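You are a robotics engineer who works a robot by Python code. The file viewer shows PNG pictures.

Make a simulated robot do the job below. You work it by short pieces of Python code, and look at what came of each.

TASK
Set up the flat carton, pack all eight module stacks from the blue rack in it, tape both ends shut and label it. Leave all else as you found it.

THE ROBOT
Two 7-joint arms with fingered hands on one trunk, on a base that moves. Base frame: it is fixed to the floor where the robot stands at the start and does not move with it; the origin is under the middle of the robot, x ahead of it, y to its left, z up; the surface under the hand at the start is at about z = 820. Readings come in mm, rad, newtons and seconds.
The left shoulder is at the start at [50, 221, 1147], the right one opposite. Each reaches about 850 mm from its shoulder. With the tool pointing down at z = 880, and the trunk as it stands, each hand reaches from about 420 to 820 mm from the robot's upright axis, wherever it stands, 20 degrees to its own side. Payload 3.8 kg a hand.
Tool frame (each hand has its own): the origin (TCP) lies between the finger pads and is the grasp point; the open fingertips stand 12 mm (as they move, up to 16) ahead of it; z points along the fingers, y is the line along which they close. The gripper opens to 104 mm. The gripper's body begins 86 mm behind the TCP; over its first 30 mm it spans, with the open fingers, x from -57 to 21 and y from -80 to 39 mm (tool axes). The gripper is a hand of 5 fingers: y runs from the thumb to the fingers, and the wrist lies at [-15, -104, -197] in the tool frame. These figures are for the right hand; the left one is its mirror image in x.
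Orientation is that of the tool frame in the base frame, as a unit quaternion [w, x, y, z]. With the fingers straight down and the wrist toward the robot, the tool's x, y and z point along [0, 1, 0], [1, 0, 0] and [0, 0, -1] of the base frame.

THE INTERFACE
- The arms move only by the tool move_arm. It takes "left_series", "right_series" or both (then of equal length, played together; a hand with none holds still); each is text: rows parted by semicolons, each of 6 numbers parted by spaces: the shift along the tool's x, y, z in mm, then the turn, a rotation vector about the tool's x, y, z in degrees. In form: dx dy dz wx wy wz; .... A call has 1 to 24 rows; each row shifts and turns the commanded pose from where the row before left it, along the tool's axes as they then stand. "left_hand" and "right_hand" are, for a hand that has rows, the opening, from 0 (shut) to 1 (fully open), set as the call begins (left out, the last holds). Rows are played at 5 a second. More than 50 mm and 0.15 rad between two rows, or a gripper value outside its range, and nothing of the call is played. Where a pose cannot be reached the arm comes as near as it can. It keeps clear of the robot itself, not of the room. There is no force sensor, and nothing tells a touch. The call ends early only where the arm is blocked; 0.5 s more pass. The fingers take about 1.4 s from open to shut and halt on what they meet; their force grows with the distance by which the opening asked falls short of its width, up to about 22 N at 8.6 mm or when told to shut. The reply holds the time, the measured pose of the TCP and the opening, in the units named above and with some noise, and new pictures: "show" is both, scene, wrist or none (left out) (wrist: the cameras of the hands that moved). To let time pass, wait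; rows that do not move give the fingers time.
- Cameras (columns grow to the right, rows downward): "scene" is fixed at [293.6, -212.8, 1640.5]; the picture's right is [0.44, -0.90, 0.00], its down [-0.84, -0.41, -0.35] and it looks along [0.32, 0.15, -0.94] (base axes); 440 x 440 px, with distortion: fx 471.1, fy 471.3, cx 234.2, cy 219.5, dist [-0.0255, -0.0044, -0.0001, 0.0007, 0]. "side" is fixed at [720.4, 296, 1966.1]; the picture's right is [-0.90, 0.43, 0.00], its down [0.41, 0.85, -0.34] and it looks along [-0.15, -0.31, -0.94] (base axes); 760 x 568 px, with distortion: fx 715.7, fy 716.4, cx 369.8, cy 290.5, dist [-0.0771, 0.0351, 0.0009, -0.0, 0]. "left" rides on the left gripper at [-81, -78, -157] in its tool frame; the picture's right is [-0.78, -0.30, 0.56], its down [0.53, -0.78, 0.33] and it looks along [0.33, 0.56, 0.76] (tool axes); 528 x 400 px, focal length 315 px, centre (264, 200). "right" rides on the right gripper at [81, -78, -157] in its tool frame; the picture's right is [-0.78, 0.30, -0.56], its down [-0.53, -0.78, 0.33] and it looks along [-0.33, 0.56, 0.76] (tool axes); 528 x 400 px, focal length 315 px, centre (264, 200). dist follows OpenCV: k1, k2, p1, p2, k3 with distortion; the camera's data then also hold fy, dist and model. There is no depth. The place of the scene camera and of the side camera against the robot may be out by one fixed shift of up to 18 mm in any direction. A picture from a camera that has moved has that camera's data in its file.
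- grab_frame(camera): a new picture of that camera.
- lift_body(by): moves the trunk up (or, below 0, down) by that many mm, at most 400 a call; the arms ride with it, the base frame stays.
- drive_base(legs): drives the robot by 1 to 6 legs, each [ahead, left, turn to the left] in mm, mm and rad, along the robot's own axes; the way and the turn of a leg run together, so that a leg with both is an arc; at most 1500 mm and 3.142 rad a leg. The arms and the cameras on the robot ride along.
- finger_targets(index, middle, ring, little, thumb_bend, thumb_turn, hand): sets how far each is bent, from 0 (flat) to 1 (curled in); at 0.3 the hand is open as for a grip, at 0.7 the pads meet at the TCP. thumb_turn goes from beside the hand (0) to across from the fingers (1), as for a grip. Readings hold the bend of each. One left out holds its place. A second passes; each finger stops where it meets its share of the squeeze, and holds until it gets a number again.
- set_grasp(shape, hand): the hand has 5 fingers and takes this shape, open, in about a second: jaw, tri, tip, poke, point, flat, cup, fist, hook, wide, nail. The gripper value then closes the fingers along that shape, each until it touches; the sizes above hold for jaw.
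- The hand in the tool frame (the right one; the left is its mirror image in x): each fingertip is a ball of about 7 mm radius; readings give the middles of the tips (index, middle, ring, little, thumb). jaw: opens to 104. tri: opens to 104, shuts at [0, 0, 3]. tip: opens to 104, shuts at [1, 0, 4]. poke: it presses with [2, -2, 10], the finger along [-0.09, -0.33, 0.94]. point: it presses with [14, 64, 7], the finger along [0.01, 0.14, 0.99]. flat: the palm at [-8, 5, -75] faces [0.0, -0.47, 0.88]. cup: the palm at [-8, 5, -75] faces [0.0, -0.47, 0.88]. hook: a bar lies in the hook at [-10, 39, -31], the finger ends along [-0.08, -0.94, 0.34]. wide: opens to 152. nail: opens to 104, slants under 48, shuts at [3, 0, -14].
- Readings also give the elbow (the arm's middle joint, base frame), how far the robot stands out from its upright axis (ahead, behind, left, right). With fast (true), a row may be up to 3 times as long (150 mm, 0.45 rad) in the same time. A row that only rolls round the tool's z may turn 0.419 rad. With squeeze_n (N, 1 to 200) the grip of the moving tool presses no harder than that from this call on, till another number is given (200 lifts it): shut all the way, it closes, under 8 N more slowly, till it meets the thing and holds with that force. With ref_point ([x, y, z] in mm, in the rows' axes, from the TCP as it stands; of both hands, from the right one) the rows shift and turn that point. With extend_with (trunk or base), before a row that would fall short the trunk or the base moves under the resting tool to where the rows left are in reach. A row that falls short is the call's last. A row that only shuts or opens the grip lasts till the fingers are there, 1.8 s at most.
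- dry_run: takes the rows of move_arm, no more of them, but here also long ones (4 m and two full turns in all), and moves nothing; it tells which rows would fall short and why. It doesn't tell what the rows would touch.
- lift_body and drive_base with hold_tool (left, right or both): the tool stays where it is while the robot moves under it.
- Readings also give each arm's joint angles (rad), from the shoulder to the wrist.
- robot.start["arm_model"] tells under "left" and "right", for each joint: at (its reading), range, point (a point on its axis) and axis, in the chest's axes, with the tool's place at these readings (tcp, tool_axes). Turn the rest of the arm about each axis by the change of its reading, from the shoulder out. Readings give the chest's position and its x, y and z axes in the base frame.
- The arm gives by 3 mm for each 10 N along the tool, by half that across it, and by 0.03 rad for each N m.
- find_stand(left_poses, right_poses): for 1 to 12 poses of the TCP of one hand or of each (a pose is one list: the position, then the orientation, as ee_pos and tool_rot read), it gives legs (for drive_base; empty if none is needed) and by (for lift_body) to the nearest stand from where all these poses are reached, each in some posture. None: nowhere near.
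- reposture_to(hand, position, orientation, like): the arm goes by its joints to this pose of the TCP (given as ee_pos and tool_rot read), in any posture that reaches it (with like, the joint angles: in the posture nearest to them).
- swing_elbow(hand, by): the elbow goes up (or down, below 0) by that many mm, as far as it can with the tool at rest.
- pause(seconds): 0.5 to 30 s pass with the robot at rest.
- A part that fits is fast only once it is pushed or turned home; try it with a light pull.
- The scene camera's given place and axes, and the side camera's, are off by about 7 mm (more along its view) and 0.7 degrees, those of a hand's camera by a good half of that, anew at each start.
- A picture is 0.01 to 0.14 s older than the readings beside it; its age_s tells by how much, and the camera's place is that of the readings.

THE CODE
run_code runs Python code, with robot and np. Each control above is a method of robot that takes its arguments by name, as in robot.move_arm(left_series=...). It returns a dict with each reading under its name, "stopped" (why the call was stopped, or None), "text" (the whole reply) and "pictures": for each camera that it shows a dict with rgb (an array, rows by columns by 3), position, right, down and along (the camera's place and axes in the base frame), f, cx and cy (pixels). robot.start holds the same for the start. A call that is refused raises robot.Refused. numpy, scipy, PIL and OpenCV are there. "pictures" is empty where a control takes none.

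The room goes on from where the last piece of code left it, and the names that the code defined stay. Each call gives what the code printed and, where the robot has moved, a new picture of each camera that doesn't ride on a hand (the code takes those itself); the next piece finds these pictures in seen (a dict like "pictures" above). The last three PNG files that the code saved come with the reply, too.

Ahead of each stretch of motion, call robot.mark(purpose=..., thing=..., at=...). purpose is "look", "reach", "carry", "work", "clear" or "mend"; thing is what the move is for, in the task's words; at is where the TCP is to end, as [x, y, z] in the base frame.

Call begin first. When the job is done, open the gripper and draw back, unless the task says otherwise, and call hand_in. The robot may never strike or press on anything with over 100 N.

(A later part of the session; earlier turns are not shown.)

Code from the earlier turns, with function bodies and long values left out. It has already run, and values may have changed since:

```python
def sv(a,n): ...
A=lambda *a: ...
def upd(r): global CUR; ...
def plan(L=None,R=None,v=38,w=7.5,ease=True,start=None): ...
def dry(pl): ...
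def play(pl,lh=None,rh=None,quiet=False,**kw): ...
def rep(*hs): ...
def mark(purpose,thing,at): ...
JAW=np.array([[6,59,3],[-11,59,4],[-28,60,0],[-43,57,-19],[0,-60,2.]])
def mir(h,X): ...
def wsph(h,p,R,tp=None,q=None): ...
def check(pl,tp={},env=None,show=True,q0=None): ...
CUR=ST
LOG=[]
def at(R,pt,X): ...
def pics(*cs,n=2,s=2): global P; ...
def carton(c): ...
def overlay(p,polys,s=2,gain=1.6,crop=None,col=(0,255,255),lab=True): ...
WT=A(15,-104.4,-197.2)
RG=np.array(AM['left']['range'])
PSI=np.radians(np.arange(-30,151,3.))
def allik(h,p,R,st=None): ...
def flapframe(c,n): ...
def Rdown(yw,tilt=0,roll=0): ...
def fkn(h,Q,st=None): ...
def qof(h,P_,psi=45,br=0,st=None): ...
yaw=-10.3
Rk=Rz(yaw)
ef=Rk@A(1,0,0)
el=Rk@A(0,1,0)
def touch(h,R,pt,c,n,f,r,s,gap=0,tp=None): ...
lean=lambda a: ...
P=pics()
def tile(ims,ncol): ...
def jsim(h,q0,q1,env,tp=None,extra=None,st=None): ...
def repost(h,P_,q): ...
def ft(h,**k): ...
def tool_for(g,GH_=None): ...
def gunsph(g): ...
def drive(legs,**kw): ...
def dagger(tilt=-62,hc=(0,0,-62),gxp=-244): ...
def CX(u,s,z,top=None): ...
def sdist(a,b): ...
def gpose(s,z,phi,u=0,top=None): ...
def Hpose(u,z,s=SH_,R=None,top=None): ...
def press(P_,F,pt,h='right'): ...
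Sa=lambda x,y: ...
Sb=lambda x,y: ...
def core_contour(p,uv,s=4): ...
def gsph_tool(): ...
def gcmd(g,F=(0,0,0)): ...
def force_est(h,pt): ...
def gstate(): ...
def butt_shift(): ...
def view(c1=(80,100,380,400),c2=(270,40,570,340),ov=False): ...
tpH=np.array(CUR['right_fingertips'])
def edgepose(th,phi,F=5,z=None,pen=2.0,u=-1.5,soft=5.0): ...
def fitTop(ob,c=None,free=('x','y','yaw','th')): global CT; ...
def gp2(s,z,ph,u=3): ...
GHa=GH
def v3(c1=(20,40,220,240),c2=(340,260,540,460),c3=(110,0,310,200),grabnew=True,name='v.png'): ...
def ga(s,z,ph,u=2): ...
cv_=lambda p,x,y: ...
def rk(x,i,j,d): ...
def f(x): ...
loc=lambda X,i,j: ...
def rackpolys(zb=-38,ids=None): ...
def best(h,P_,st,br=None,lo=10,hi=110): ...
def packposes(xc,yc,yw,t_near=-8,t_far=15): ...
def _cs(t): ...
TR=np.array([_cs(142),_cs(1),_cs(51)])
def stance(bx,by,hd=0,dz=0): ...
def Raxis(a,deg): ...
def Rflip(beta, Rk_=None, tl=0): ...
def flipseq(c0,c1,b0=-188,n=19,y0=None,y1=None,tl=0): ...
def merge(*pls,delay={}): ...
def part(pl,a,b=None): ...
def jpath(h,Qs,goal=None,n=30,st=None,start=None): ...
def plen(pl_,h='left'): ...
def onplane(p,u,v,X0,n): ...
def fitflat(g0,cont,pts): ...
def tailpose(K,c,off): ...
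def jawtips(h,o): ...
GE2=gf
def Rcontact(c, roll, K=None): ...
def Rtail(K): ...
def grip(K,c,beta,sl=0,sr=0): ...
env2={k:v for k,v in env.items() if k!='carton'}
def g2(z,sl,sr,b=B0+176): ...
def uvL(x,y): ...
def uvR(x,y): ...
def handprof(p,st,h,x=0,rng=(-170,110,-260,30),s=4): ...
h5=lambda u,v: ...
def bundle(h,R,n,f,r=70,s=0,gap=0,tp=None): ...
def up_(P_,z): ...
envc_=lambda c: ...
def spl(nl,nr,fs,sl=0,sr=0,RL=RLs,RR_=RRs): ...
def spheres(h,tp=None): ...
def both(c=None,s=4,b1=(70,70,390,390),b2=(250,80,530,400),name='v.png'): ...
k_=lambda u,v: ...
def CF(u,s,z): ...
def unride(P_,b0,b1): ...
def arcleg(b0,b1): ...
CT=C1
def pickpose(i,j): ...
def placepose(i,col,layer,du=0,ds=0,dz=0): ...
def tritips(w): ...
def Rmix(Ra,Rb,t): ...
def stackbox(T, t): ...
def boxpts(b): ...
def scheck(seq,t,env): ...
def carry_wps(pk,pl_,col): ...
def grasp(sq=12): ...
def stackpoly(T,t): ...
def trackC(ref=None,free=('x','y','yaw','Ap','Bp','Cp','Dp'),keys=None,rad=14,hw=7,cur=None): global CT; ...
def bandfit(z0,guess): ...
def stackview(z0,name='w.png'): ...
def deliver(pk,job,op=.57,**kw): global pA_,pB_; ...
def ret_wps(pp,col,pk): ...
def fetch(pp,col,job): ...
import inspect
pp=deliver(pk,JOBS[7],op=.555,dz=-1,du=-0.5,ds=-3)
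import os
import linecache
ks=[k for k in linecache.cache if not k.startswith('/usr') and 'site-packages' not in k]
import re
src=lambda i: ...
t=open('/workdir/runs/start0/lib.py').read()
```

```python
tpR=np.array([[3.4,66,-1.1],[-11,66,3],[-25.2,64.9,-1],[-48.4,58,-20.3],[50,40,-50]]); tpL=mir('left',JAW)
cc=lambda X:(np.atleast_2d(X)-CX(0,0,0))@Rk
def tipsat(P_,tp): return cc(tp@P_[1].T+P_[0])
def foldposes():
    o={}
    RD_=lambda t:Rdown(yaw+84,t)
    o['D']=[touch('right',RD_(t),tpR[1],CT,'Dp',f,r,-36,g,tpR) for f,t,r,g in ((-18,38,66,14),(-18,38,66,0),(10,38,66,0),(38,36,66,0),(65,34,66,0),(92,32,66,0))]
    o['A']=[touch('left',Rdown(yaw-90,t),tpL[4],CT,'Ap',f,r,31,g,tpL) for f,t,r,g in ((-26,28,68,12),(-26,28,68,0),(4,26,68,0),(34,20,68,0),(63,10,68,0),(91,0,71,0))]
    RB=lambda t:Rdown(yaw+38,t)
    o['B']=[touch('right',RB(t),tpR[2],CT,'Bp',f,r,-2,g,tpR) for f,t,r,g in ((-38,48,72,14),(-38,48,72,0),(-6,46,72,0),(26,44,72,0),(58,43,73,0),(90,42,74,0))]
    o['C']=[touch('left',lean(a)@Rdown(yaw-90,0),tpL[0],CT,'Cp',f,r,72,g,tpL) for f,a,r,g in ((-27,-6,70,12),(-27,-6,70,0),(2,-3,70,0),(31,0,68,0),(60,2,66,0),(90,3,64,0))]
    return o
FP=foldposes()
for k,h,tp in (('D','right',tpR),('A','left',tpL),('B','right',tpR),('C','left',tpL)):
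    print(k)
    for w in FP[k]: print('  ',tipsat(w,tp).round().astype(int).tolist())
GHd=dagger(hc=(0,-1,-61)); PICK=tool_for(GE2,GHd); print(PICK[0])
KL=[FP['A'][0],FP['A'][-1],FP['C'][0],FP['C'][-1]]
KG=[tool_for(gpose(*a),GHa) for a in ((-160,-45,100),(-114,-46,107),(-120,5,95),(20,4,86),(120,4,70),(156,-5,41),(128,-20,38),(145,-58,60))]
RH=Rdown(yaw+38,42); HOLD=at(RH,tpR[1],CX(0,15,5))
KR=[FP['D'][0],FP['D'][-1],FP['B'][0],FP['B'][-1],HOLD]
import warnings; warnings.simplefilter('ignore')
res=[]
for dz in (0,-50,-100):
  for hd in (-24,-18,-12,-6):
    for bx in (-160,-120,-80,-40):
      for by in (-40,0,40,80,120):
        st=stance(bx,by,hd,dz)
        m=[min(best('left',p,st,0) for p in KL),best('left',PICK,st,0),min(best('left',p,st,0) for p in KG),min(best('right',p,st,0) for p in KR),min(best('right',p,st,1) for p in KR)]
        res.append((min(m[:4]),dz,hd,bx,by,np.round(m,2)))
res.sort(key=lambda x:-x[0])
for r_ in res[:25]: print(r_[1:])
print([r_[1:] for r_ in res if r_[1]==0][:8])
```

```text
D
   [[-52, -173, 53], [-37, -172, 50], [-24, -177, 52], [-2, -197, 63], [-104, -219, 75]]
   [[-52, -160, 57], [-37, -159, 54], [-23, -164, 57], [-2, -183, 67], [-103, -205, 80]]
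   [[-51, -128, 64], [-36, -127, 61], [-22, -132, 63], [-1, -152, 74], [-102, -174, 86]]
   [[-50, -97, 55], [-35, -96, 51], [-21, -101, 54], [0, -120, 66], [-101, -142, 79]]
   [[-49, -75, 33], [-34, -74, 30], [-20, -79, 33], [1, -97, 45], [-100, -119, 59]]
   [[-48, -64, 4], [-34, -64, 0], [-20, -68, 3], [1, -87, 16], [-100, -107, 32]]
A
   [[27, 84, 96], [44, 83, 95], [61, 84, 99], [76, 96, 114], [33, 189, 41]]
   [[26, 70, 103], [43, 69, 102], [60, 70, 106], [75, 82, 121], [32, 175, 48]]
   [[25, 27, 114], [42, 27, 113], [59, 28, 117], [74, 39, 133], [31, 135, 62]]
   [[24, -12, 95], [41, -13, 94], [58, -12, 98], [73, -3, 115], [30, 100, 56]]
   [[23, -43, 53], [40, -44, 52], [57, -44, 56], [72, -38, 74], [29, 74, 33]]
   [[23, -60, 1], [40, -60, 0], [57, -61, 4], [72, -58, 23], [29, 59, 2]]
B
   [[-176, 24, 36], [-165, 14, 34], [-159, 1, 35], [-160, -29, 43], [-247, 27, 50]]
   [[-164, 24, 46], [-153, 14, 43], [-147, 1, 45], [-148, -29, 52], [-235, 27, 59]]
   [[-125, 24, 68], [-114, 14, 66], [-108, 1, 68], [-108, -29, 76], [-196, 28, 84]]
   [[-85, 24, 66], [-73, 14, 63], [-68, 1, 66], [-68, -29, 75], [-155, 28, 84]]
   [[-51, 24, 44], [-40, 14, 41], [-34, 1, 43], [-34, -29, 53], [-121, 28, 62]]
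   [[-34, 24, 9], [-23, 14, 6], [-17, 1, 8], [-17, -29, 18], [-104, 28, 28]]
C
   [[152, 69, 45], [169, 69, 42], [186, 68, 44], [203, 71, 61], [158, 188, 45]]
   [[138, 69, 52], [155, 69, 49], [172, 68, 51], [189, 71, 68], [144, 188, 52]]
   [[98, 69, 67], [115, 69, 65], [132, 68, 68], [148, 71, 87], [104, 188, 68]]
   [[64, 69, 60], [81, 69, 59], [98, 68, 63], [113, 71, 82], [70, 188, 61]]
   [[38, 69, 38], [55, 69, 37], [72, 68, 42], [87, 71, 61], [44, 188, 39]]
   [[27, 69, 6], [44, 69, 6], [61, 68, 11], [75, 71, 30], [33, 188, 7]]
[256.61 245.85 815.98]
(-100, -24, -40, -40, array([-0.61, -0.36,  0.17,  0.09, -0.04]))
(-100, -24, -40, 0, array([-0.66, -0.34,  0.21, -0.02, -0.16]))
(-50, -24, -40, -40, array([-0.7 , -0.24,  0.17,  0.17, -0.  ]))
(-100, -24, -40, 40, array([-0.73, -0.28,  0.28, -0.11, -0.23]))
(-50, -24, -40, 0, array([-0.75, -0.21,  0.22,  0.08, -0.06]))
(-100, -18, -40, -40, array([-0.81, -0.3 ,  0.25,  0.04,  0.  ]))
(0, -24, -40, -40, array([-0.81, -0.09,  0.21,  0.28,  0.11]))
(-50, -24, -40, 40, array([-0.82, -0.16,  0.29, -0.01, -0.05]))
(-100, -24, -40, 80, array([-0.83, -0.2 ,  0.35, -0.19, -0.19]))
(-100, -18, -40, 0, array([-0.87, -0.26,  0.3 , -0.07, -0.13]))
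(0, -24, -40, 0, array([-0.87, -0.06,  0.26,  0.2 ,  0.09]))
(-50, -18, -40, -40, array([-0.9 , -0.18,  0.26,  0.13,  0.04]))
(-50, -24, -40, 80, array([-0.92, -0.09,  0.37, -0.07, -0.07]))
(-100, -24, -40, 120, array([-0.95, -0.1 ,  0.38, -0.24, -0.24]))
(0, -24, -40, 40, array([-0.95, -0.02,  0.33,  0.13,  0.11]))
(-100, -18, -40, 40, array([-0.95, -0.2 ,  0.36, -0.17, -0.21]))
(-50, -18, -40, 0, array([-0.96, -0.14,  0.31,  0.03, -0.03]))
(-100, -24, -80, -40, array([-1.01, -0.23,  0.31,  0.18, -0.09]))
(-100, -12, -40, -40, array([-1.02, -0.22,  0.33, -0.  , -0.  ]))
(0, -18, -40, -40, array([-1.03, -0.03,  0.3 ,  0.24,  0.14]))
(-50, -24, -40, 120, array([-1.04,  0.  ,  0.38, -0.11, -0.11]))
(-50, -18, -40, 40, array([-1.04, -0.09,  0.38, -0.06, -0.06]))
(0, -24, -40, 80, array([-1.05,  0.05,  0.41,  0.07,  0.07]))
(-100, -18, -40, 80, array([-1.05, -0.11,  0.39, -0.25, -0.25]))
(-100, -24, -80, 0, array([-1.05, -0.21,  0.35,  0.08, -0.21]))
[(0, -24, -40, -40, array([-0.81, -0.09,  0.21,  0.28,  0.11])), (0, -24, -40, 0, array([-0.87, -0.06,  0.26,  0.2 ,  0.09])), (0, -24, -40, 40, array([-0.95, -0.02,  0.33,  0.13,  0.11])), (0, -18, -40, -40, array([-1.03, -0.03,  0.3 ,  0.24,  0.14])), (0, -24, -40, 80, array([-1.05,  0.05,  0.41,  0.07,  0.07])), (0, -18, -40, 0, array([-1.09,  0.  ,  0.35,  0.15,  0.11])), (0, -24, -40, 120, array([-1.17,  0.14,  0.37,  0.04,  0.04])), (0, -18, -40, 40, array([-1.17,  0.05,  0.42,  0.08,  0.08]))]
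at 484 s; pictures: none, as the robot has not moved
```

```python
print(RG.T)
def showq(h,P_,st,lo=10,hi=120):
    Q,M,El=allik(h,*P_,st); k=np.where((PSI>=np.radians(lo))&(PSI<=np.radians(hi)))[0]; o=[]
    for br in (0,1):
        i=k[M[k,br].argmax()]; o.append('br%d m%.2f psi%3.0f %s'%(br,M[i,br],np.degrees(PSI[i]),Q[i,br].round(2).tolist()))
    print('   ',' | '.join(o))
for st,nm in ((CUR,'now'),(stance(-100,60,-15,0),'b')):
    print(nm)
    for p in KL+[PICK]: showq('left',p,st)
    for p in KR: showq('right',p,st)
for p in KG: showq('left',p,st)
```

```text
[[-1.15 -0.4  -2.57  0.03 -2.86 -2.01 -3.  ]
 [ 2.97  2.57  2.57  2.51  2.86  2.01  3.  ]]
now
    br0 m0.64 psi 63 [1.38, 0.54, -1.03, 1.09, 2.21, -1.35, -1.26] | br1 m0.64 psi 63 [1.38, 0.54, -1.03, 1.09, -0.93, 1.35, 1.89]
    br0 m0.55 psi 84 [1.55, 0.16, -1.33, 1.0, 1.82, -1.24, -0.91] | br1 m0.55 psi 84 [1.55, 0.16, -1.33, 1.0, -1.32, 1.24, 2.23]
    br0 m-1.06 psi 12 [1.69, -0.12, -0.15, 0.19, 0.82, -1.76, -1.36] | br1 m-1.06 psi 12 [1.69, -0.12, -0.15, 0.19, -2.33, 1.76, 1.78]
    br0 m0.75 psi 84 [1.58, 0.49, -1.39, 1.2, 1.94, -1.25, -1.07] | br1 m0.75 psi 84 [1.58, 0.49, -1.39, 1.2, -1.2, 1.25, 2.08]
    br0 m0.23 psi105 [1.5, 0.52, -1.91, 2.28, 1.35, -1.74, 0.53] | br1 m0.23 psi105 [1.5, 0.52, -1.91, 2.28, -1.79, 1.74, -2.62]
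    br0 m0.57 psi 45 [0.3, 1.01, -0.0, 1.54, 2.29, -1.44, -1.38] | br1 m0.81 psi 87 [1.55, 1.43, -1.72, 1.54, -0.18, 1.2, 1.33]
    br0 m0.80 psi 48 [0.39, 0.91, -0.23, 1.72, 2.05, -1.21, -1.25] | br1 m0.80 psi 48 [0.39, 0.91, -0.23, 1.72, -1.09, 1.21, 1.89]
    br0 m-0.15 psi 12 [-0.81, 0.29, -0.16, 2.67, 0.91, -0.31, -0.87] | br1 m-0.15 psi 12 [-0.81, 0.29, -0.16, 2.67, -2.23, 0.31, 2.27]
    br0 m0.19 psi 12 [-0.18, 0.2, -0.11, 2.33, 0.7, -0.68, -0.5] | br1 m0.19 psi 12 [-0.18, 0.2, -0.11, 2.33, -2.44, 0.68, 2.64]
    br0 m0.26 psi 12 [-0.1, 0.19, -0.11, 2.26, 0.71, -0.69, -0.5] | br1 m0.26 psi 12 [-0.1, 0.19, -0.11, 2.26, -2.43, 0.69, 2.64]
b
    br0 m-0.71 psi 12 [1.63, 0.2, -0.28, 0.19, 1.44, -1.87, -1.6] | br1 m-0.71 psi 12 [1.63, 0.2, -0.28, 0.19, -1.7, 1.87, 1.54]
    br0 m-0.31 psi 12 [1.63, -0.14, -0.15, 0.19, 0.79, -1.64, -1.49] | br1 m-0.31 psi 12 [1.63, -0.14, -0.15, 0.19, -2.35, 1.64, 1.65]
    br0 m-1.91 psi 12 [1.69, 0.03, -0.22, 0.19, 0.88, -1.86, -1.51] | br1 m-1.91 psi 12 [1.69, 0.03, -0.22, 0.19, -2.26, 1.86, 1.63]
    br0 m-0.38 psi 12 [1.64, 0.07, -0.23, 0.19, 0.89, -1.72, -1.67] | br1 m-0.38 psi 12 [1.64, 0.07, -0.23, 0.19, -2.25, 1.72, 1.47]
    br0 m0.29 psi102 [1.6, 0.96, -1.95, 2.22, 1.21, -1.68, -0.03] | br1 m0.04 psi 81 [0.99, 0.98, -1.31, 2.22, -2.16, 1.96, 2.97]
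    br0 m0.79 psi 42 [0.6, 0.81, -0.3, 1.56, 2.07, -1.21, -1.21] | br1 m0.96 psi 60 [0.77, 1.01, -0.65, 1.56, -0.78, 1.05, 1.79]
    br0 m0.96 psi 48 [0.75, 0.67, -0.58, 1.55, 1.85, -1.02, -1.09] | br1 m0.96 psi 51 [0.78, 0.7, -0.63, 1.55, -1.25, 0.99, 2.04]
    br0 m0.16 psi 12 [-0.19, 0.18, -0.66, 2.35, -0.35, -0.51, 0.25] | br1 m0.16 psi 21 [-0.09, 0.29, -0.73, 2.35, 2.66, 0.57, -2.65]
    br0 m0.53 psi 21 [0.24, 0.15, -0.51, 1.99, 0.08, -0.61, 0.1] | br1 m0.11 psi105 [1.52, 0.67, -1.92, 1.99, 2.75, 0.87, -1.27]
    br0 m0.60 psi 27 [0.34, 0.21, -0.55, 1.91, 0.09, -0.59, 0.21] | br1 m0.11 psi111 [1.63, 0.62, -2.02, 1.91, 2.75, 0.84, -1.15]
    br0 m0.39 psi 75 [1.3, -0.01, -1.2, 1.4, -0.13, -0.77, 2.59] | br1 m-0.04 psi 18 [0.78, -0.44, -0.57, 1.4, 2.9, 0.65, -1.46]
    br0 m0.48 psi 81 [1.36, 0.07, -1.28, 1.45, -0.05, -0.8, 2.53] | br1 m-0.09 psi 12 [0.72, -0.46, -0.5, 1.45, 2.95, 0.7, -1.71]
    br0 m0.52 psi 69 [1.28, 0.12, -1.05, 1.56, 0.02, -0.78, 2.47] | br1 m-0.21 psi120 [1.94, 0.22, -1.78, 1.56, -3.07, 0.75, 0.18]
    br0 m0.73 psi 42 [0.95, 0.35, -0.57, 1.78, 0.42, -0.64, 2.0] | br1 m0.19 psi 18 [0.8, 0.04, -0.3, 1.78, -2.68, 0.77, -1.57]
    br0 m0.81 psi 21 [0.77, 0.42, -0.15, 1.7, 1.09, -0.57, 1.52] | br1 m0.81 psi 24 [0.78, 0.46, -0.19, 1.7, -2.04, 0.53, -1.59]
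    br0 m0.95 psi 84 [1.44, 1.11, -1.51, 1.4, -1.86, -0.53, -0.51] | br1 m0.92 psi 18 [0.68, 0.52, -0.02, 1.4, -1.12, 0.45, -2.07]
    br0 m0.98 psi 78 [1.21, 1.06, -1.25, 1.43, -1.87, -0.5, -0.57] | br1 m0.86 psi 18 [0.62, 0.48, -0.03, 1.43, -1.05, 0.4, -2.14]
    br0 m0.96 psi 30 [0.66, 0.59, -0.21, 1.55, 1.82, -0.34, 1.04] | br1 m0.92 psi 27 [0.65, 0.55, -0.17, 1.55, -1.38, 0.37, -2.08]
at 484 s; pictures: none, as the robot has not moved
```

```python
def wristc(h,P_,st):
    w=P_[0]+P_[1]@(WT if h=='left' else WT*A(-1,1,1)); return (np.array(st['chest axes'])@(w-np.array(st['chest position']))).round()
for p in KG+[PICK]: print(cc(p[0]+p[1]@WT).round(),wristc('left',p,CUR),wristc('left',p,stance(-60,110,-18,0)))
def Cposes(yw,s=80,ts=(0,0,2,4,6,8)):
    return [touch('left',Rdown(yaw+yw,t),tpL[0],CT,'Cp',f,r,s,g,tpL) for t,(f,r,g) in zip(ts,((-27,72,12),(-27,72,0),(2,70,0),(31,68,0),(60,66,0),(90,64,0)))]
CC=Cposes(-35)
for w in CC: print('  ',tipsat(w,tpL).round().astype(int).tolist())
def Bposes(yw=(62,62,56,50,44,40),ts=(40,40,41,42,42,42)):
    return [touch('right',Rdown(yaw+y,t),tpR[2],CT,'Bp',f,r,-2,g,tpR) for y,t,(f,r,g) in zip(yw,ts,((-38,72,14),(-38,72,0),(-6,72,0),(26,72,0),(58,73,0),(90,74,0)))]
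BB=Bposes()
for w in BB: print('  ',tipsat(w,tpR).round().astype(int).tolist())
res=[]
for dz in (0,-50):
  for hd in (-30,-24,-18,-12):
    for bx in (-90,-60,-30,0,15):
      for by in (60,100,140,173):
        st=stance(bx,by,hd,dz)
        m=[min(best('left',p,st,0) for p in KL[:2]),min(best('left',p,st,0) for p in (CC[0],CC[-1])),best('left',PICK,st,0),min(best('left',p,st,0) for p in KG),min(best('right',p,st,0) for p in [KR[0],KR[1],BB[0],BB[-1],HOLD])]
        res.append((min(m),dz,hd,bx,by,np.round(m,2),wristc('left',KG[0],st),wristc('left',KG[3],st)))
res.sort(key=lambda x:-x[0])
for r_ in res[:16]: print(r_[1:])
print([r_[1:] for r_ in res if r_[1:5]==(0,-18,15,173)])
```

```text
[[-148. -161.  185.]] [ 360. -226.   11.] [ 415. -143.   18.]
[[-148. -143.  182.]] [ 362. -208.    8.] [ 417. -125.   15.]
[[-148. -101.  234.]] [ 359. -166.   61.] [414. -84.  67.]
[[-148.   75.  228.]] [376.   9.  56.] [431.  91.  63.]
[[-148.  234.  204.]] [395. 167.  35.] [450. 250.  42.]
[[-148.  353.  114.]] [419. 285. -52.] [473. 368. -45.]
[[-148.  331.   89.]] [420. 263. -77.] [475. 346. -71.]
[[-148.  292.  119.]] [412. 225. -48.] [467. 308. -42.]
[[-290.   80.   75.]] [ 259.   28. -115.] [ 314.  110. -108.]
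   [[147, 77, 49], [157, 91, 48], [168, 104, 52], [174, 118, 71], [53, 150, 50]]
   [[137, 77, 55], [146, 91, 54], [157, 104, 58], [163, 118, 77], [43, 150, 56]]
   [[98, 77, 67], [107, 91, 66], [118, 105, 70], [123, 119, 89], [4, 150, 64]]
   [[64, 77, 60], [73, 91, 59], [84, 105, 63], [89, 119, 82], [-30, 150, 53]]
   [[38, 77, 38], [48, 91, 37], [58, 105, 41], [63, 120, 59], [-55, 150, 26]]
   [[27, 77, 7], [37, 91, 6], [47, 105, 10], [51, 120, 28], [-66, 150, -9]]
   [[-199, 15, 24], [-185, 10, 21], [-174, 1, 23], [-162, -26, 34], [-264, -9, 45]]
   [[-186, 15, 35], [-172, 10, 32], [-161, 1, 34], [-148, -26, 44], [-251, -9, 56]]
   [[-141, 17, 67], [-127, 12, 64], [-118, 1, 67], [-108, -27, 77], [-208, 1, 87]]
   [[-90, 20, 67], [-77, 13, 64], [-69, 1, 66], [-62, -28, 76], [-159, 10, 86]]
   [[-53, 22, 44], [-41, 13, 41], [-34, 1, 43], [-31, -28, 53], [-123, 19, 63]]
   [[-35, 23, 9], [-24, 14, 6], [-17, 1, 8], [-16, -29, 18], [-105, 25, 28]]
(0, -30, -60, 173, array([0.37, 0.64, 0.23, 0.34, 0.26]), array([ 467., -107.,   25.]), array([434., 128.,  63.]))
(0, -30, -30, 173, array([0.62, 0.54, 0.18, 0.32, 0.17]), array([ 441., -122.,   21.]), array([408., 113.,  60.]))
(-50, -30, -90, 173, array([0.2 , 0.51, 0.17, 0.38, 0.22]), array([463., -92., 104.]), array([428., 143., 141.]))
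(0, -30, -60, 140, array([0.43, 0.6 , 0.15, 0.42, 0.23]), array([451., -78.,  23.]), array([418., 156.,  61.]))
(0, -24, -60, 140, array([0.19, 0.57, 0.23, 0.32, 0.15]), array([ 440., -126.,   21.]), array([432., 110.,  63.]))
(0, -30, -90, 100, array([0.14, 0.64, 0.14, 0.53, 0.3 ]), array([456., -28.,  24.]), array([424., 206.,  62.]))
(0, -24, -60, 100, array([0.28, 0.64, 0.14, 0.43, 0.13]), array([424., -89.,  19.]), array([416., 147.,  61.]))
(-50, -30, -60, 173, array([0.51, 0.58, 0.1 , 0.37, 0.12]), array([ 438., -107.,   99.]), array([403., 128., 135.]))
(0, -24, -30, 173, array([0.42, 0.64, 0.25, 0.21, 0.1 ]), array([ 426., -168.,   19.]), array([418.,  68.,  61.]))
(0, -30, -30, 140, array([0.59, 0.49, 0.09, 0.36, 0.14]), array([425., -93.,  19.]), array([392., 141.,  57.]))
(0, -30, 0, 173, array([0.66, 0.43, 0.13, 0.3 , 0.09]), array([ 415., -137.,   18.]), array([383.,  98.,  56.]))
(-50, -30, -90, 140, array([0.28, 0.62, 0.09, 0.46, 0.19]), array([447., -63., 101.]), array([412., 171., 137.]))
(0, -24, -60, 173, array([0.08, 0.45, 0.31, 0.21, 0.19]), array([ 453., -156.,   23.]), array([445.,  80.,  65.]))
(0, -30, -90, 60, array([0.18, 0.64, 0.07, 0.45, 0.29]), array([437.,   6.,  21.]), array([404., 240.,  59.]))
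(0, -30, -60, 100, array([0.48, 0.55, 0.07, 0.43, 0.2 ]), array([431., -43.,  20.]), array([398., 191.,  58.]))
(0, -24, -60, 60, array([0.32, 0.6 , 0.07, 0.43, 0.12]), array([408., -53.,  17.]), array([399., 183.,  58.]))
[(0, -18, 15, 173, array([ 0.53,  0.57,  0.24,  0.06, -0.07]), array([ 364., -226.,   10.]), array([380.,   8.,  56.]))]
at 484 s; pictures: none, as the robot has not moved
```

```python
for r_ in LOG:
    if 'right_bend' in r_ and r_['right_bend'][5]<.5: print(r_['time_s'],r_['right_bend'],np.round(r_['right_fingertips']).tolist())
    if r_.get('time_s',0)>262: break
E2=envc_(CT)
s_=(pp[0]-CF(0,0,0))@el; u_=(pp[0]-CF(0,0,0))@ef
HA=up_(FP['A'][0],52); print(cc(pp[0]),cc(HA[0]),tipsat(HA,tpL).round().tolist())
W=[up_(pp,30),(CX(24,66,30),pp[1]),(CX(22,76,85),Rmix(pp[1],HA[1],.18)),(CX(28,108,120),Rmix(pp[1],HA[1],.6)),HA]
plL=plan(L=W,v=[22,30,34,34,34],w=8); o=check(plL,tp={'left':tritips(60)},env=E2); print(dry(plL))
HD=up_(FP['D'][0],22); HD=(HD[0]-el*25,HD[1]); print(HD[0],tipsat(HD,tpR).round().tolist())
ST1=stance(-55,160,-29,0)
for st in (CUR,ST1):
    qH,m=qof('right',HD,45,0,st); print(qH,m)
qH,m=qof('right',HD,45,0); jsim('right',np.array(CUR['right_joint angles']),qH,E2,tpR)
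```

```text
228.8 [0.01, 0.04, 0.06, 0.05, 0.32, 0.08] [[11.0, 94.0, -20.0], [-10.0, 100.0, -13.0], [-31.0, 90.0, -17.0], [-54.0, 71.0, -32.0], [47.0, 53.0, -45.0]]
230.1 [0.29, 0.23, 0.28, 0.35, 0.34, 0.16] [[5.0, 60.0, 2.0], [-11.0, 70.0, 3.0], [-28.0, 62.0, 0.0], [-47.0, 52.0, -17.0], [40.0, 56.0, -47.0]]
234.0 [0.3, 0.3, 0.3, 0.33, 0.34, 0.19] [[6.0, 59.0, 2.0], [-11.0, 60.0, 3.0], [-29.0, 58.0, 0.0], [-46.0, 53.0, -17.0], [40.0, 57.0, -47.0]]
236.7 [0.26, 0.28, 0.29, 0.32, 0.34, 0.19] [[5.0, 64.0, 0.0], [-11.0, 64.0, 2.0], [-29.0, 61.0, -2.0], [-46.0, 55.0, -18.0], [40.0, 57.0, -47.0]]
237.8 [0.28, 0.29, 0.29, 0.31, 0.33, 0.31] [[5.0, 61.0, 2.0], [-11.0, 61.0, 4.0], [-29.0, 61.0, -2.0], [-47.0, 57.0, -19.0], [36.0, 51.0, -36.0]]
239.1 [0.28, 0.29, 0.29, 0.34, 0.32, 0.41] [[5.0, 61.0, 2.0], [-11.0, 61.0, 4.0], [-28.0, 60.0, 0.0], [-47.0, 54.0, -18.0], [32.0, 50.0, -33.0]]
[[ 37.   63.  -38.5]] [[ 32.89 137.02 122.88]] [[27.0, 84.0, 148.0], [44.0, 83.0, 147.0], [61.0, 84.0, 151.0], [76.0, 96.0, 166.0], [33.0, 189.0, 93.0]]
left 16 rows, ik err 0.2 q [ 1.39  0.48 -0.84  1.09  2.08 -1.45 -1.13] {'C': (0, 'tip', 0), 'Cp': (-1, 'finger', 0), 'Bp': (33, 'wrist', 0), 'A': (32, 'finger', 0), 'Ap': (20, 'ttip', 15)}
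hand-hand 194 at row 3
every row is in reach
[ 350.4  -275.92  959.45] [[-52.0, -198.0, 75.0], [-37.0, -197.0, 72.0], [-24.0, -202.0, 74.0], [-2.0, -222.0, 85.0], [-104.0, -244.0, 97.0]]
[ 0.32  1.06  0.02  1.5   2.34 -1.49 -1.38] 0.5146062779636345
[ 1.06  0.7  -0.63  1.07  2.21 -1.51 -1.41] 0.4932550369417539
path [[325.0, -278.0, 1058.0], [392.0, -159.0, 1154.0], [445.0, -202.0, 1293.0], [488.0, -370.0, 1292.0], [489.0, -467.0, 1118.0], [438.0, -391.0, 956.0], [350.0, -276.0, 959.0]]
clear [100.  82. 117. 168. 197. 208. 202. 181. 148. 107.  75.  48.  31.]
at 484 s; pictures: scene, side
```

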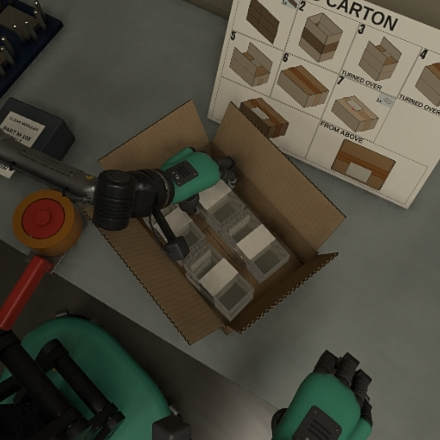

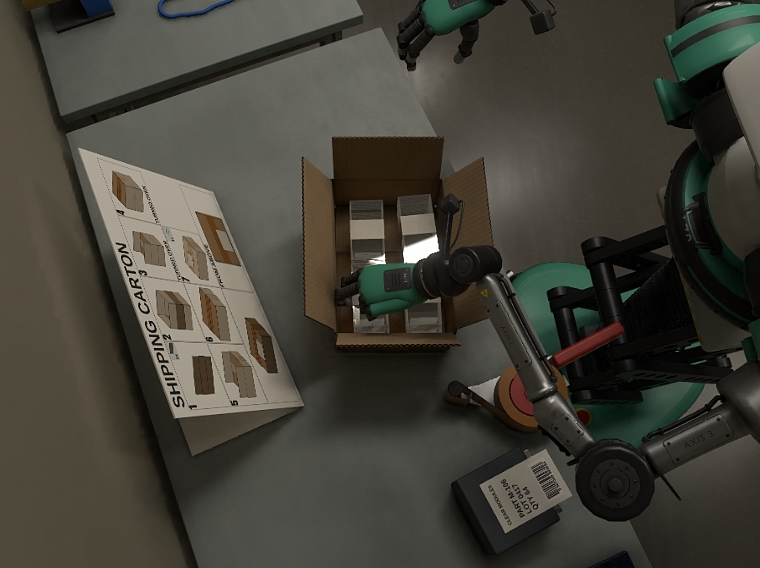

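```python
qH,m=qof('right',HD,45,0,ST1); jsim('right',np.array(CUR['right_joint angles']),qH,E2,tpR,st=ST1)
k=next(i for i,w in enumerate(plL['left']) if w[0][2]>1000)+1
mark('clear','module stack',plL['left'][k-1][0]); play(part(plL,0,k),quiet=True,squeeze_n=200)
mark('reach','short flaps of the carton',HA[0]); play(part(plL,k))
r=upd(robot.set_grasp(shape='jaw',hand='left')); rep('left')
pics(); trackC(); stackview(82)
print([k for k in CUR if not k.startswith(('left','right'))]); print({k:CUR[k] for k in CUR if k.startswith('robot')})
```

```text
path [[160.0, -340.0, 1059.0], [264.0, -253.0, 1168.0], [317.0, -321.0, 1313.0], [344.0, -494.0, 1308.0], [369.0, -570.0, 1126.0], [380.0, -449.0, 958.0], [350.0, -276.0, 959.0]]
clear [216. 180. 191. 233. 282. 309. 314. 299. 230. 161. 126.  84.  31.]
left t=488.1 pos [ 584.6   44.4 1048.2] err [ 0.86  0.15 -0.68] rot err [-0.31  0.22  0.21] w 58.3 bend [0.48, 0.48, 0.95, 0.96, 0.47, 1.0] q [ 1.4   0.49 -0.85  1.1   2.09 -1.44 -1.13]
left t=489.0 pos [ 584.8   44.5 1047.9] err [ 1.06  0.25 -0.98] rot err [0.05 0.2  0.43] w 101.9 bend [0.31, 0.31, 0.37, 0.41, 0.3, 0.97] q [ 1.4   0.49 -0.85  1.1   2.09 -1.44 -1.12]
18 corners fit rms 0.20 t [499.75 -68.32 872.  ] th 88.2 {'x': 0.7, 'y': 0.1, 'yaw': -0.1, 'Ap': 0.1, 'Bp': 0.2, 'Cp': 0.3, 'Dp': -0.2}
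yaw -23.6 [499.75 -68.32 872.  ] {'Am': 90, 'Dm': 90, 'Bm': 90, 'Cm': 90, 'Bp': np.float64(-37.57083047276366), 'Cp': np.float64(-26.77352953030063), 'Ap': np.float64(-25.996161421278497), 'Dp': np.float64(-18.187820519268563)} 88.2
['stopped', 'text', 'time_s', 'trunk travel left (down, up)', 'robot x, y, heading', 'stands out', 'chest position', 'chest axes', 'pictures']
{'robot x, y, heading': [15.4, 172.5, -0.313]}
at 489 s; pictures: scene, side
```

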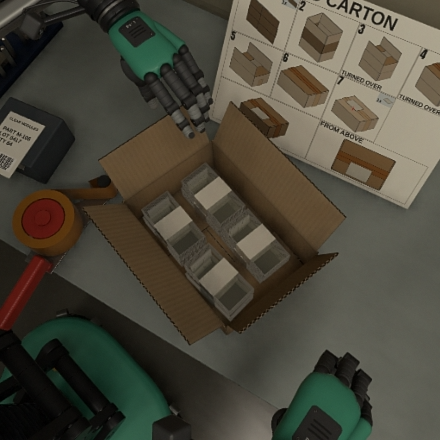

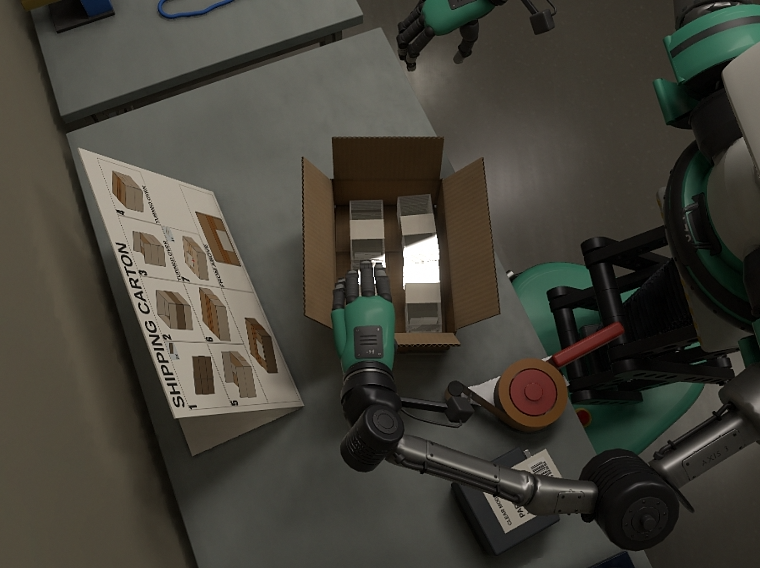

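View /workdir/runs/start0/w.png

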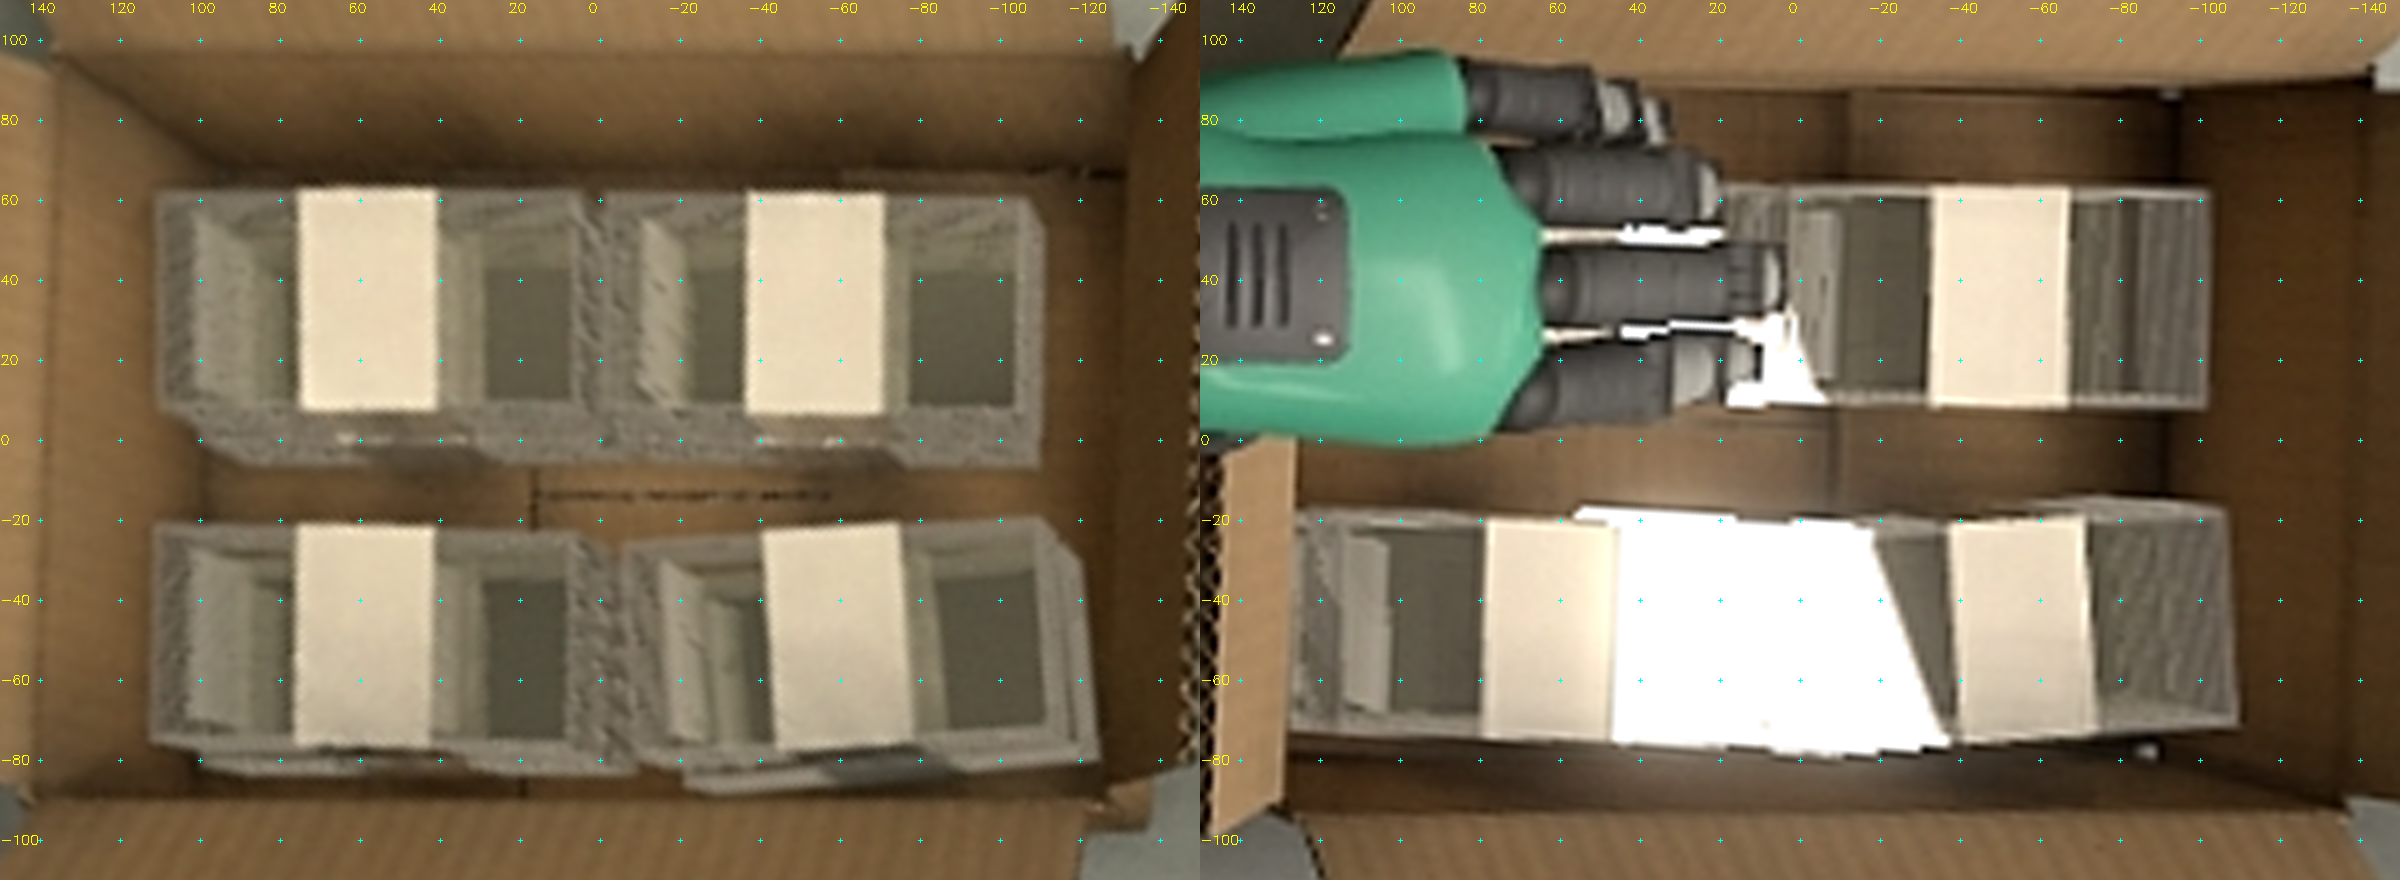

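```python
b0=CUR['robot x, y, heading']; b1=(-55,160,np.radians(-29)); leg=arcleg(b0,b1)[0]; print(leg); showq('left',HA,ST1)
mark('reach','short flaps of the carton',HA[0])
r=drive([leg],hold_tool='left')
print(CUR['robot x, y, heading'],CUR['chest position'],ST1['chest position'])
FP=foldposes(); HD=up_(FP['D'][0],22); HD=(HD[0]-el*25,HD[1])
qH,m=qof('right',HD,45,0); print(qH,m); jsim('right',np.array(CUR['right_joint angles']),qH,envc_(CT),tpR)
```

```text
[-59.692313175036574, -39.56211214159185, -0.1931454830783556]
    br0 m0.41 psi 42 [1.41, 0.63, -0.72, 0.86, 2.05, -1.59, -1.25] | br1 m0.41 psi 42 [1.41, 0.63, -0.72, 0.86, -1.09, 1.59, 1.89]
None ['trunk travel left (down, up): [-224.0, 233.0]', 'robot x, y, heading: [-55.6, 160.7, -0.503]', 'stands out: [673.0, 357.0, 453.0, 581.0]', 'chest position: [-41.4, 155.1, 1151.3]', 'chest axes: [[0.8664, -0.4785, -0.143], [0.4834, 0.8754, -0.0005], [0.1254, -0.0687, 0.9897]]']
csync left [-0.56  1.86  0.07] 0.29
csync right [-161.85  -62.65    0.01] 10.98
left t=491.4 pos [ 584.8   46.4 1049.1] err [1.61 0.29 0.15] rot err [ 0.03 -0.08  0.02] w 101.7 bend [0.31, 0.3, 0.3, 0.3, 0.33, 0.97] q [ 1.43  0.67 -0.81  0.9   2.13 -1.55 -1.25]
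right t=491.4 pos [ 164.5 -339.5 1056.9] err [ 0.24  0.01 -0.13] rot err [ 0.06  0.05 -0.02] w 62.3 bend [0.46, 0.46, 0.46, 0.45, 0.46, 1.0] q [ 1.48  1.79 -1.03  2.33 -1.71  1.07 -2.58]
[-55.6, 160.7, -0.503] [-41.4, 155.1, 1151.3] [np.float64(-45.903955045750294), np.float64(154.95797994943808), np.float64(1152.0999999999997)]
[ 1.04  0.71 -0.61  1.1   2.21 -1.51 -1.4 ] 0.49992859352985186
path [[165.0, -339.0, 1057.0], [268.0, -251.0, 1165.0], [321.0, -316.0, 1311.0], [348.0, -489.0, 1306.0], [373.0, -565.0, 1126.0], [382.0, -446.0, 958.0], [351.0, -275.0, 959.0]]
clear [212. 175. 186. 228. 276. 302. 308. 293. 229. 161. 126.  83.  31.]
at 491 s; pictures: scene, side
```

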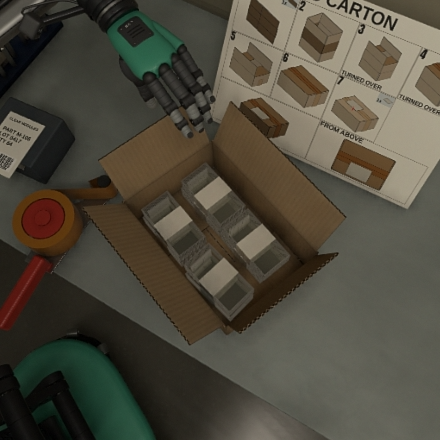

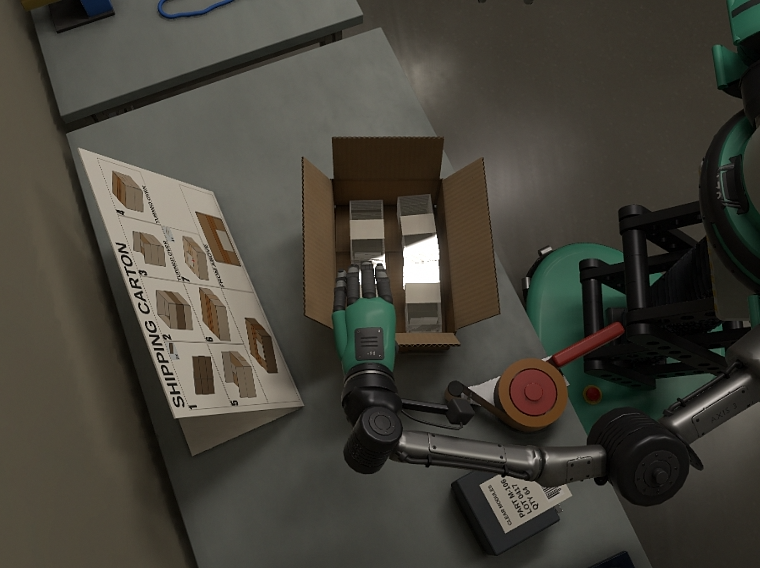

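```python
q0=np.array(CUR['right_joint angles'])
def swing(h,q0,q1):
    p,R,W,E=fkn(h,np.linspace(q0,q1,25)); return round(np.linalg.norm(np.diff(p,axis=0),axis=1).sum()),p[:,2].max().round(),p[:,2].min().round()
for yw in (50,65,84):
    Pq=at(Rdown(yaw+yw,38),tpR[1],CX(-40,-200,75)); Q,M,El=allik('right',*Pq)
    for ps in (20,45,70,95):
        i=np.abs(PSI-np.radians(ps)).argmin()
        print(yw,ps,[(round(M[i,br],2),swing('right',q0,Q[i,br])) for br in (0,1)],Q[i,0].round(2))
for p in (BB[0],BB[2],BB[-1],HOLD): showq('right',p,CUR)
```

```text
50 20 [(np.float64(0.61), (994, np.float64(1335.0), np.float64(963.0))), (np.float64(0.61), (364, np.float64(1103.0), np.float64(963.0)))] [ 0.36  0.53  0.07  1.9   1.5  -1.14 -0.79]
50 45 [(np.float64(0.61), (865, np.float64(1281.0), np.float64(963.0))), (np.float64(0.61), (313, np.float64(1082.0), np.float64(963.0)))] [ 0.38  0.88 -0.16  1.9   1.79 -0.82 -0.82]
50 70 [(np.float64(0.61), (787, np.float64(1244.0), np.float64(963.0))), (np.float64(0.61), (286, np.float64(1072.0), np.float64(963.0)))] [ 0.66  1.21 -0.62  1.9   2.23 -0.53 -1.04]
50 95 [(np.float64(-0.18), (319, np.float64(1064.0), np.float64(963.0))), (np.float64(0.37), (297, np.float64(1070.0), np.float64(963.0)))] [ 2.03  1.3  -2.2   1.9  -3.04 -0.38 -1.81]
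65 20 [(np.float64(0.64), (1091, np.float64(1362.0), np.float64(963.0))), (np.float64(0.64), (359, np.float64(1109.0), np.float64(963.0)))] [ 0.58  0.55 -0.02  1.6   1.73 -1.36 -1.03]
65 45 [(np.float64(0.79), (976, np.float64(1306.0), np.float64(958.0))), (np.float64(0.91), (307, np.float64(1083.0), np.float64(963.0)))] [ 0.65  0.86 -0.34  1.6   2.07 -1.1  -1.12]
65 70 [(np.float64(0.35), (903, np.float64(1263.0), np.float64(951.0))), (np.float64(0.92), (276, np.float64(1065.0), np.float64(963.0)))] [ 0.99  1.12 -0.9   1.6   2.51 -0.88 -1.35]
65 95 [(np.float64(-0.27), (858, np.float64(1229.0), np.float64(933.0))), (np.float64(0.55), (251, np.float64(1057.0), np.float64(963.0)))] [ 1.86  1.16 -2.02  1.6   3.13 -0.78 -1.76]
84 20 [(np.float64(0.31), (1249, np.float64(1397.0), np.float64(955.0))), (np.float64(0.31), (385, np.float64(1119.0), np.float64(963.0)))] [ 0.93  0.51 -0.2   1.11  1.85 -1.7  -1.3 ]
84 45 [(np.float64(0.5), (1138, np.float64(1335.0), np.float64(940.0))), (np.float64(0.5), (322, np.float64(1083.0), np.float64(963.0)))] [ 1.04  0.72 -0.61  1.11  2.22 -1.51 -1.39]
84 70 [(np.float64(0.26), (1057, np.float64(1280.0), np.float64(922.0))), (np.float64(0.64), (276, np.float64(1057.0), np.float64(962.0)))] [ 1.29  0.87 -1.14  1.11  2.6  -1.37 -1.55]
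84 95 [(np.float64(-0.2), (994, np.float64(1228.0), np.float64(890.0))), (np.float64(0.66), (243, np.float64(1057.0), np.float64(952.0)))] [ 1.71  0.89 -1.86  1.11  3.06 -1.3  -1.78]
    br0 m0.20 psi 12 [-0.06, 0.17, -0.19, 2.31, 1.13, -1.13, -0.85] | br1 m0.20 psi 12 [-0.06, 0.17, -0.19, 2.31, -2.01, 1.13, 2.29]
    br0 m0.26 psi 12 [0.14, 0.13, -0.23, 2.26, 0.99, -1.11, -0.65] | br1 m0.26 psi 12 [0.14, 0.13, -0.23, 2.26, -2.15, 1.11, 2.49]
    br0 m0.56 psi 21 [0.27, 0.17, -0.44, 1.95, 0.68, -0.66, -0.42] | br1 m0.42 psi 12 [0.21, 0.05, -0.35, 1.95, -2.44, 0.74, 2.57]
    br0 m0.64 psi 30 [0.39, 0.26, -0.55, 1.88, 0.59, -0.57, -0.21] | br1 m0.37 psi 12 [0.27, 0.02, -0.36, 1.88, -2.49, 0.71, 2.61]
at 491 s; pictures: none, as the robot has not moved
```

```python
GH=GHa
tpW=mir('left',np.array([[10,10,-50],[-8,10,-50],[-25,10,-50],[-40,10,-55],[0,-60,-10.]]))
KS=[gpose(*a) for a in ((-168,22,98),(-160,-45,98),(-134,-46,107),(-134,27,96),(-106,5,94))]
LS=[]
for g in KS:
    T=tool_for(g,GHa); q,m=qof('left',T,60,0); LS.append((wsph('left',*T,tpW,q)[0],gunsph(g)))
for yw in (20,30,40,50):
  for tl in (42,50):
    for s in (15,45,70):
        Hh=at(Rdown(yaw+yw,tl),tpR[1],CX(0,s,5)); Q,M,El=allik('right',*Hh); i=np.abs(PSI-np.radians(15)).argmin(); W,N=wsph('right',*Hh,tpR,Q[i,1])
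        print(yw,tl,s,'m1 %.2f %.2f'%(M[i,1],M[i+5,1]),'arm',[round(sdist(W,a)[0]) for a,b in LS],'gun',[round(sdist(W,b)[0]) for a,b in LS])
```

```text
20 42 15 m1 -0.09 0.01 arm [68, 23, 26, 63, 69] gun [109, 120, 100, 78, 56]
20 42 45 m1 0.02 0.09 arm [54, 13, 16, 44, 51] gun [137, 144, 127, 105, 84]
20 42 70 m1 0.11 0.15 arm [43, 4, 7, 32, 38] gun [160, 166, 148, 128, 106]
20 50 15 m1 0.05 0.27 arm [96, 52, 55, 87, 93] gun [108, 116, 98, 77, 55]
20 50 45 m1 0.20 0.36 arm [81, 40, 44, 71, 77] gun [136, 141, 123, 104, 83]
20 50 70 m1 0.31 0.43 arm [71, 33, 36, 56, 62] gun [159, 163, 143, 127, 104]
30 42 15 m1 0.01 -0.11 arm [88, 41, 42, 87, 93] gun [93, 104, 89, 63, 46]
30 42 45 m1 -0.10 -0.22 arm [74, 29, 31, 69, 75] gun [118, 127, 111, 89, 70]
30 42 70 m1 -0.19 -0.25 arm [62, 19, 22, 54, 61] gun [139, 146, 130, 110, 90]
30 50 15 m1 0.14 -0.20 arm [116, 70, 72, 111, 117] gun [92, 99, 83, 63, 45]
30 50 45 m1 -0.02 -0.19 arm [101, 56, 59, 94, 101] gun [118, 122, 105, 89, 67]
30 50 70 m1 -0.15 -0.07 arm [89, 48, 50, 79, 85] gun [139, 140, 122, 111, 87]
40 42 15 m1 0.40 0.15 arm [107, 49, 47, 110, 109] gun [71, 83, 72, 47, 31]
40 42 45 m1 0.35 0.07 arm [93, 46, 44, 92, 97] gun [93, 102, 89, 68, 53]
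40 42 70 m1 0.27 -0.00 arm [82, 35, 35, 78, 83] gun [111, 118, 105, 86, 69]
40 50 15 m1 0.48 0.40 arm [135, 85, 82, 135, 140] gun [72, 77, 65, 47, 28]
40 50 45 m1 0.44 0.27 arm [120, 73, 75, 118, 123] gun [94, 96, 82, 69, 49]
40 50 70 m1 0.40 0.16 arm [109, 64, 66, 103, 109] gun [113, 112, 96, 88, 67]
50 42 15 m1 0.49 0.54 arm [110, 46, 41, 124, 117] gun [46, 59, 51, 26, 15]
50 42 45 m1 0.45 0.48 arm [109, 42, 39, 114, 104] gun [64, 74, 64, 43, 32]
50 42 70 m1 0.41 0.43 arm [100, 44, 43, 100, 97] gun [82, 90, 76, 59, 45]
50 50 15 m1 0.50 0.69 arm [147, 82, 78, 156, 148] gun [48, 51, 42, 27, 13]
50 50 45 m1 0.45 0.64 arm [139, 79, 76, 140, 139] gun [67, 67, 56, 46, 28]
50 50 70 m1 0.42 0.59 arm [128, 80, 78, 126, 130] gun [84, 84, 68, 62, 42]
at 491 s; pictures: none, as the robot has not moved
```

```python
tpR=np.array([[5,62,1.5],[-11,62,3],[-29,60,-1],[-47,54,-18],[40,57,-47.]])
FP=foldposes(); HD=up_(FP['D'][0],14); HD=(HD[0]-el*12,HD[1])
qH,m=qof('right',HD,40,1); print(qH,m); jsim('right',q0,qH,envc_(CT),tpR)
mark('reach','short flaps of the carton',HD[0])
r=ft('right',index=.28,middle=.29,ring=.29,little=.31,thumb_bend=.33,thumb_turn=.12)
r=repost('right',HD,qH); print(np.round(CUR['right_fingertips']).tolist(),CUR['right_elbow'])
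pics(); m=carton(CT)
sv(tile([overlay(P['right'],m,2,1.5),overlay(P['left'],m,2,1.5)],2),'v.png')
```

```text
[ 0.98  0.64 -0.5   1.13 -1.04  1.52  1.78] 0.4872621791353371
path [[165.0, -339.0, 1057.0], [224.0, -330.0, 1074.0], [282.0, -337.0, 1088.0], [328.0, -351.0, 1078.0], [354.0, -351.0, 1037.0], [361.0, -318.0, 986.0], [357.0, -261.0, 954.0]]
clear [214. 224. 222. 215. 202. 177. 150. 123.  99.  77.  58.  38.  21.]
None []
right t=492.6 pos [ 164.1 -339.7 1056.9] err [-0.16 -0.19 -0.13] rot err [ 0.06  0.05 -0.02] w 97.0 bend [0.37, 0.28, 0.28, 0.32, 0.33, 0.79] q [ 1.48  1.79 -1.03  2.33 -1.71  1.07 -2.58]
[[6.0, 48.0, 4.0], [-11.0, 62.0, 3.0], [-28.0, 62.0, -0.0], [-43.0, 57.0, -18.0], [37.0, -58.0, -4.0]]
right t=497.6 pos [ 353.9 -260.7  953.3] err [-3.42  0.66 -0.16] rot err [0.2 0.2 0. ] w 135.1 bend [0.28, 0.28, 0.28, 0.31, 0.33, 0.13] q [ 0.99  0.66 -0.53  1.14 -1.01  1.51  1.78]
[[7.0, 62.0, 1.0], [-11.0, 62.0, 3.0], [-28.0, 63.0, -0.0], [-44.0, 55.0, -18.0], [104.0, -33.0, -62.0]] [-22.7, -302.5, 1005.2]
at 498 s; pictures: scene, side
```

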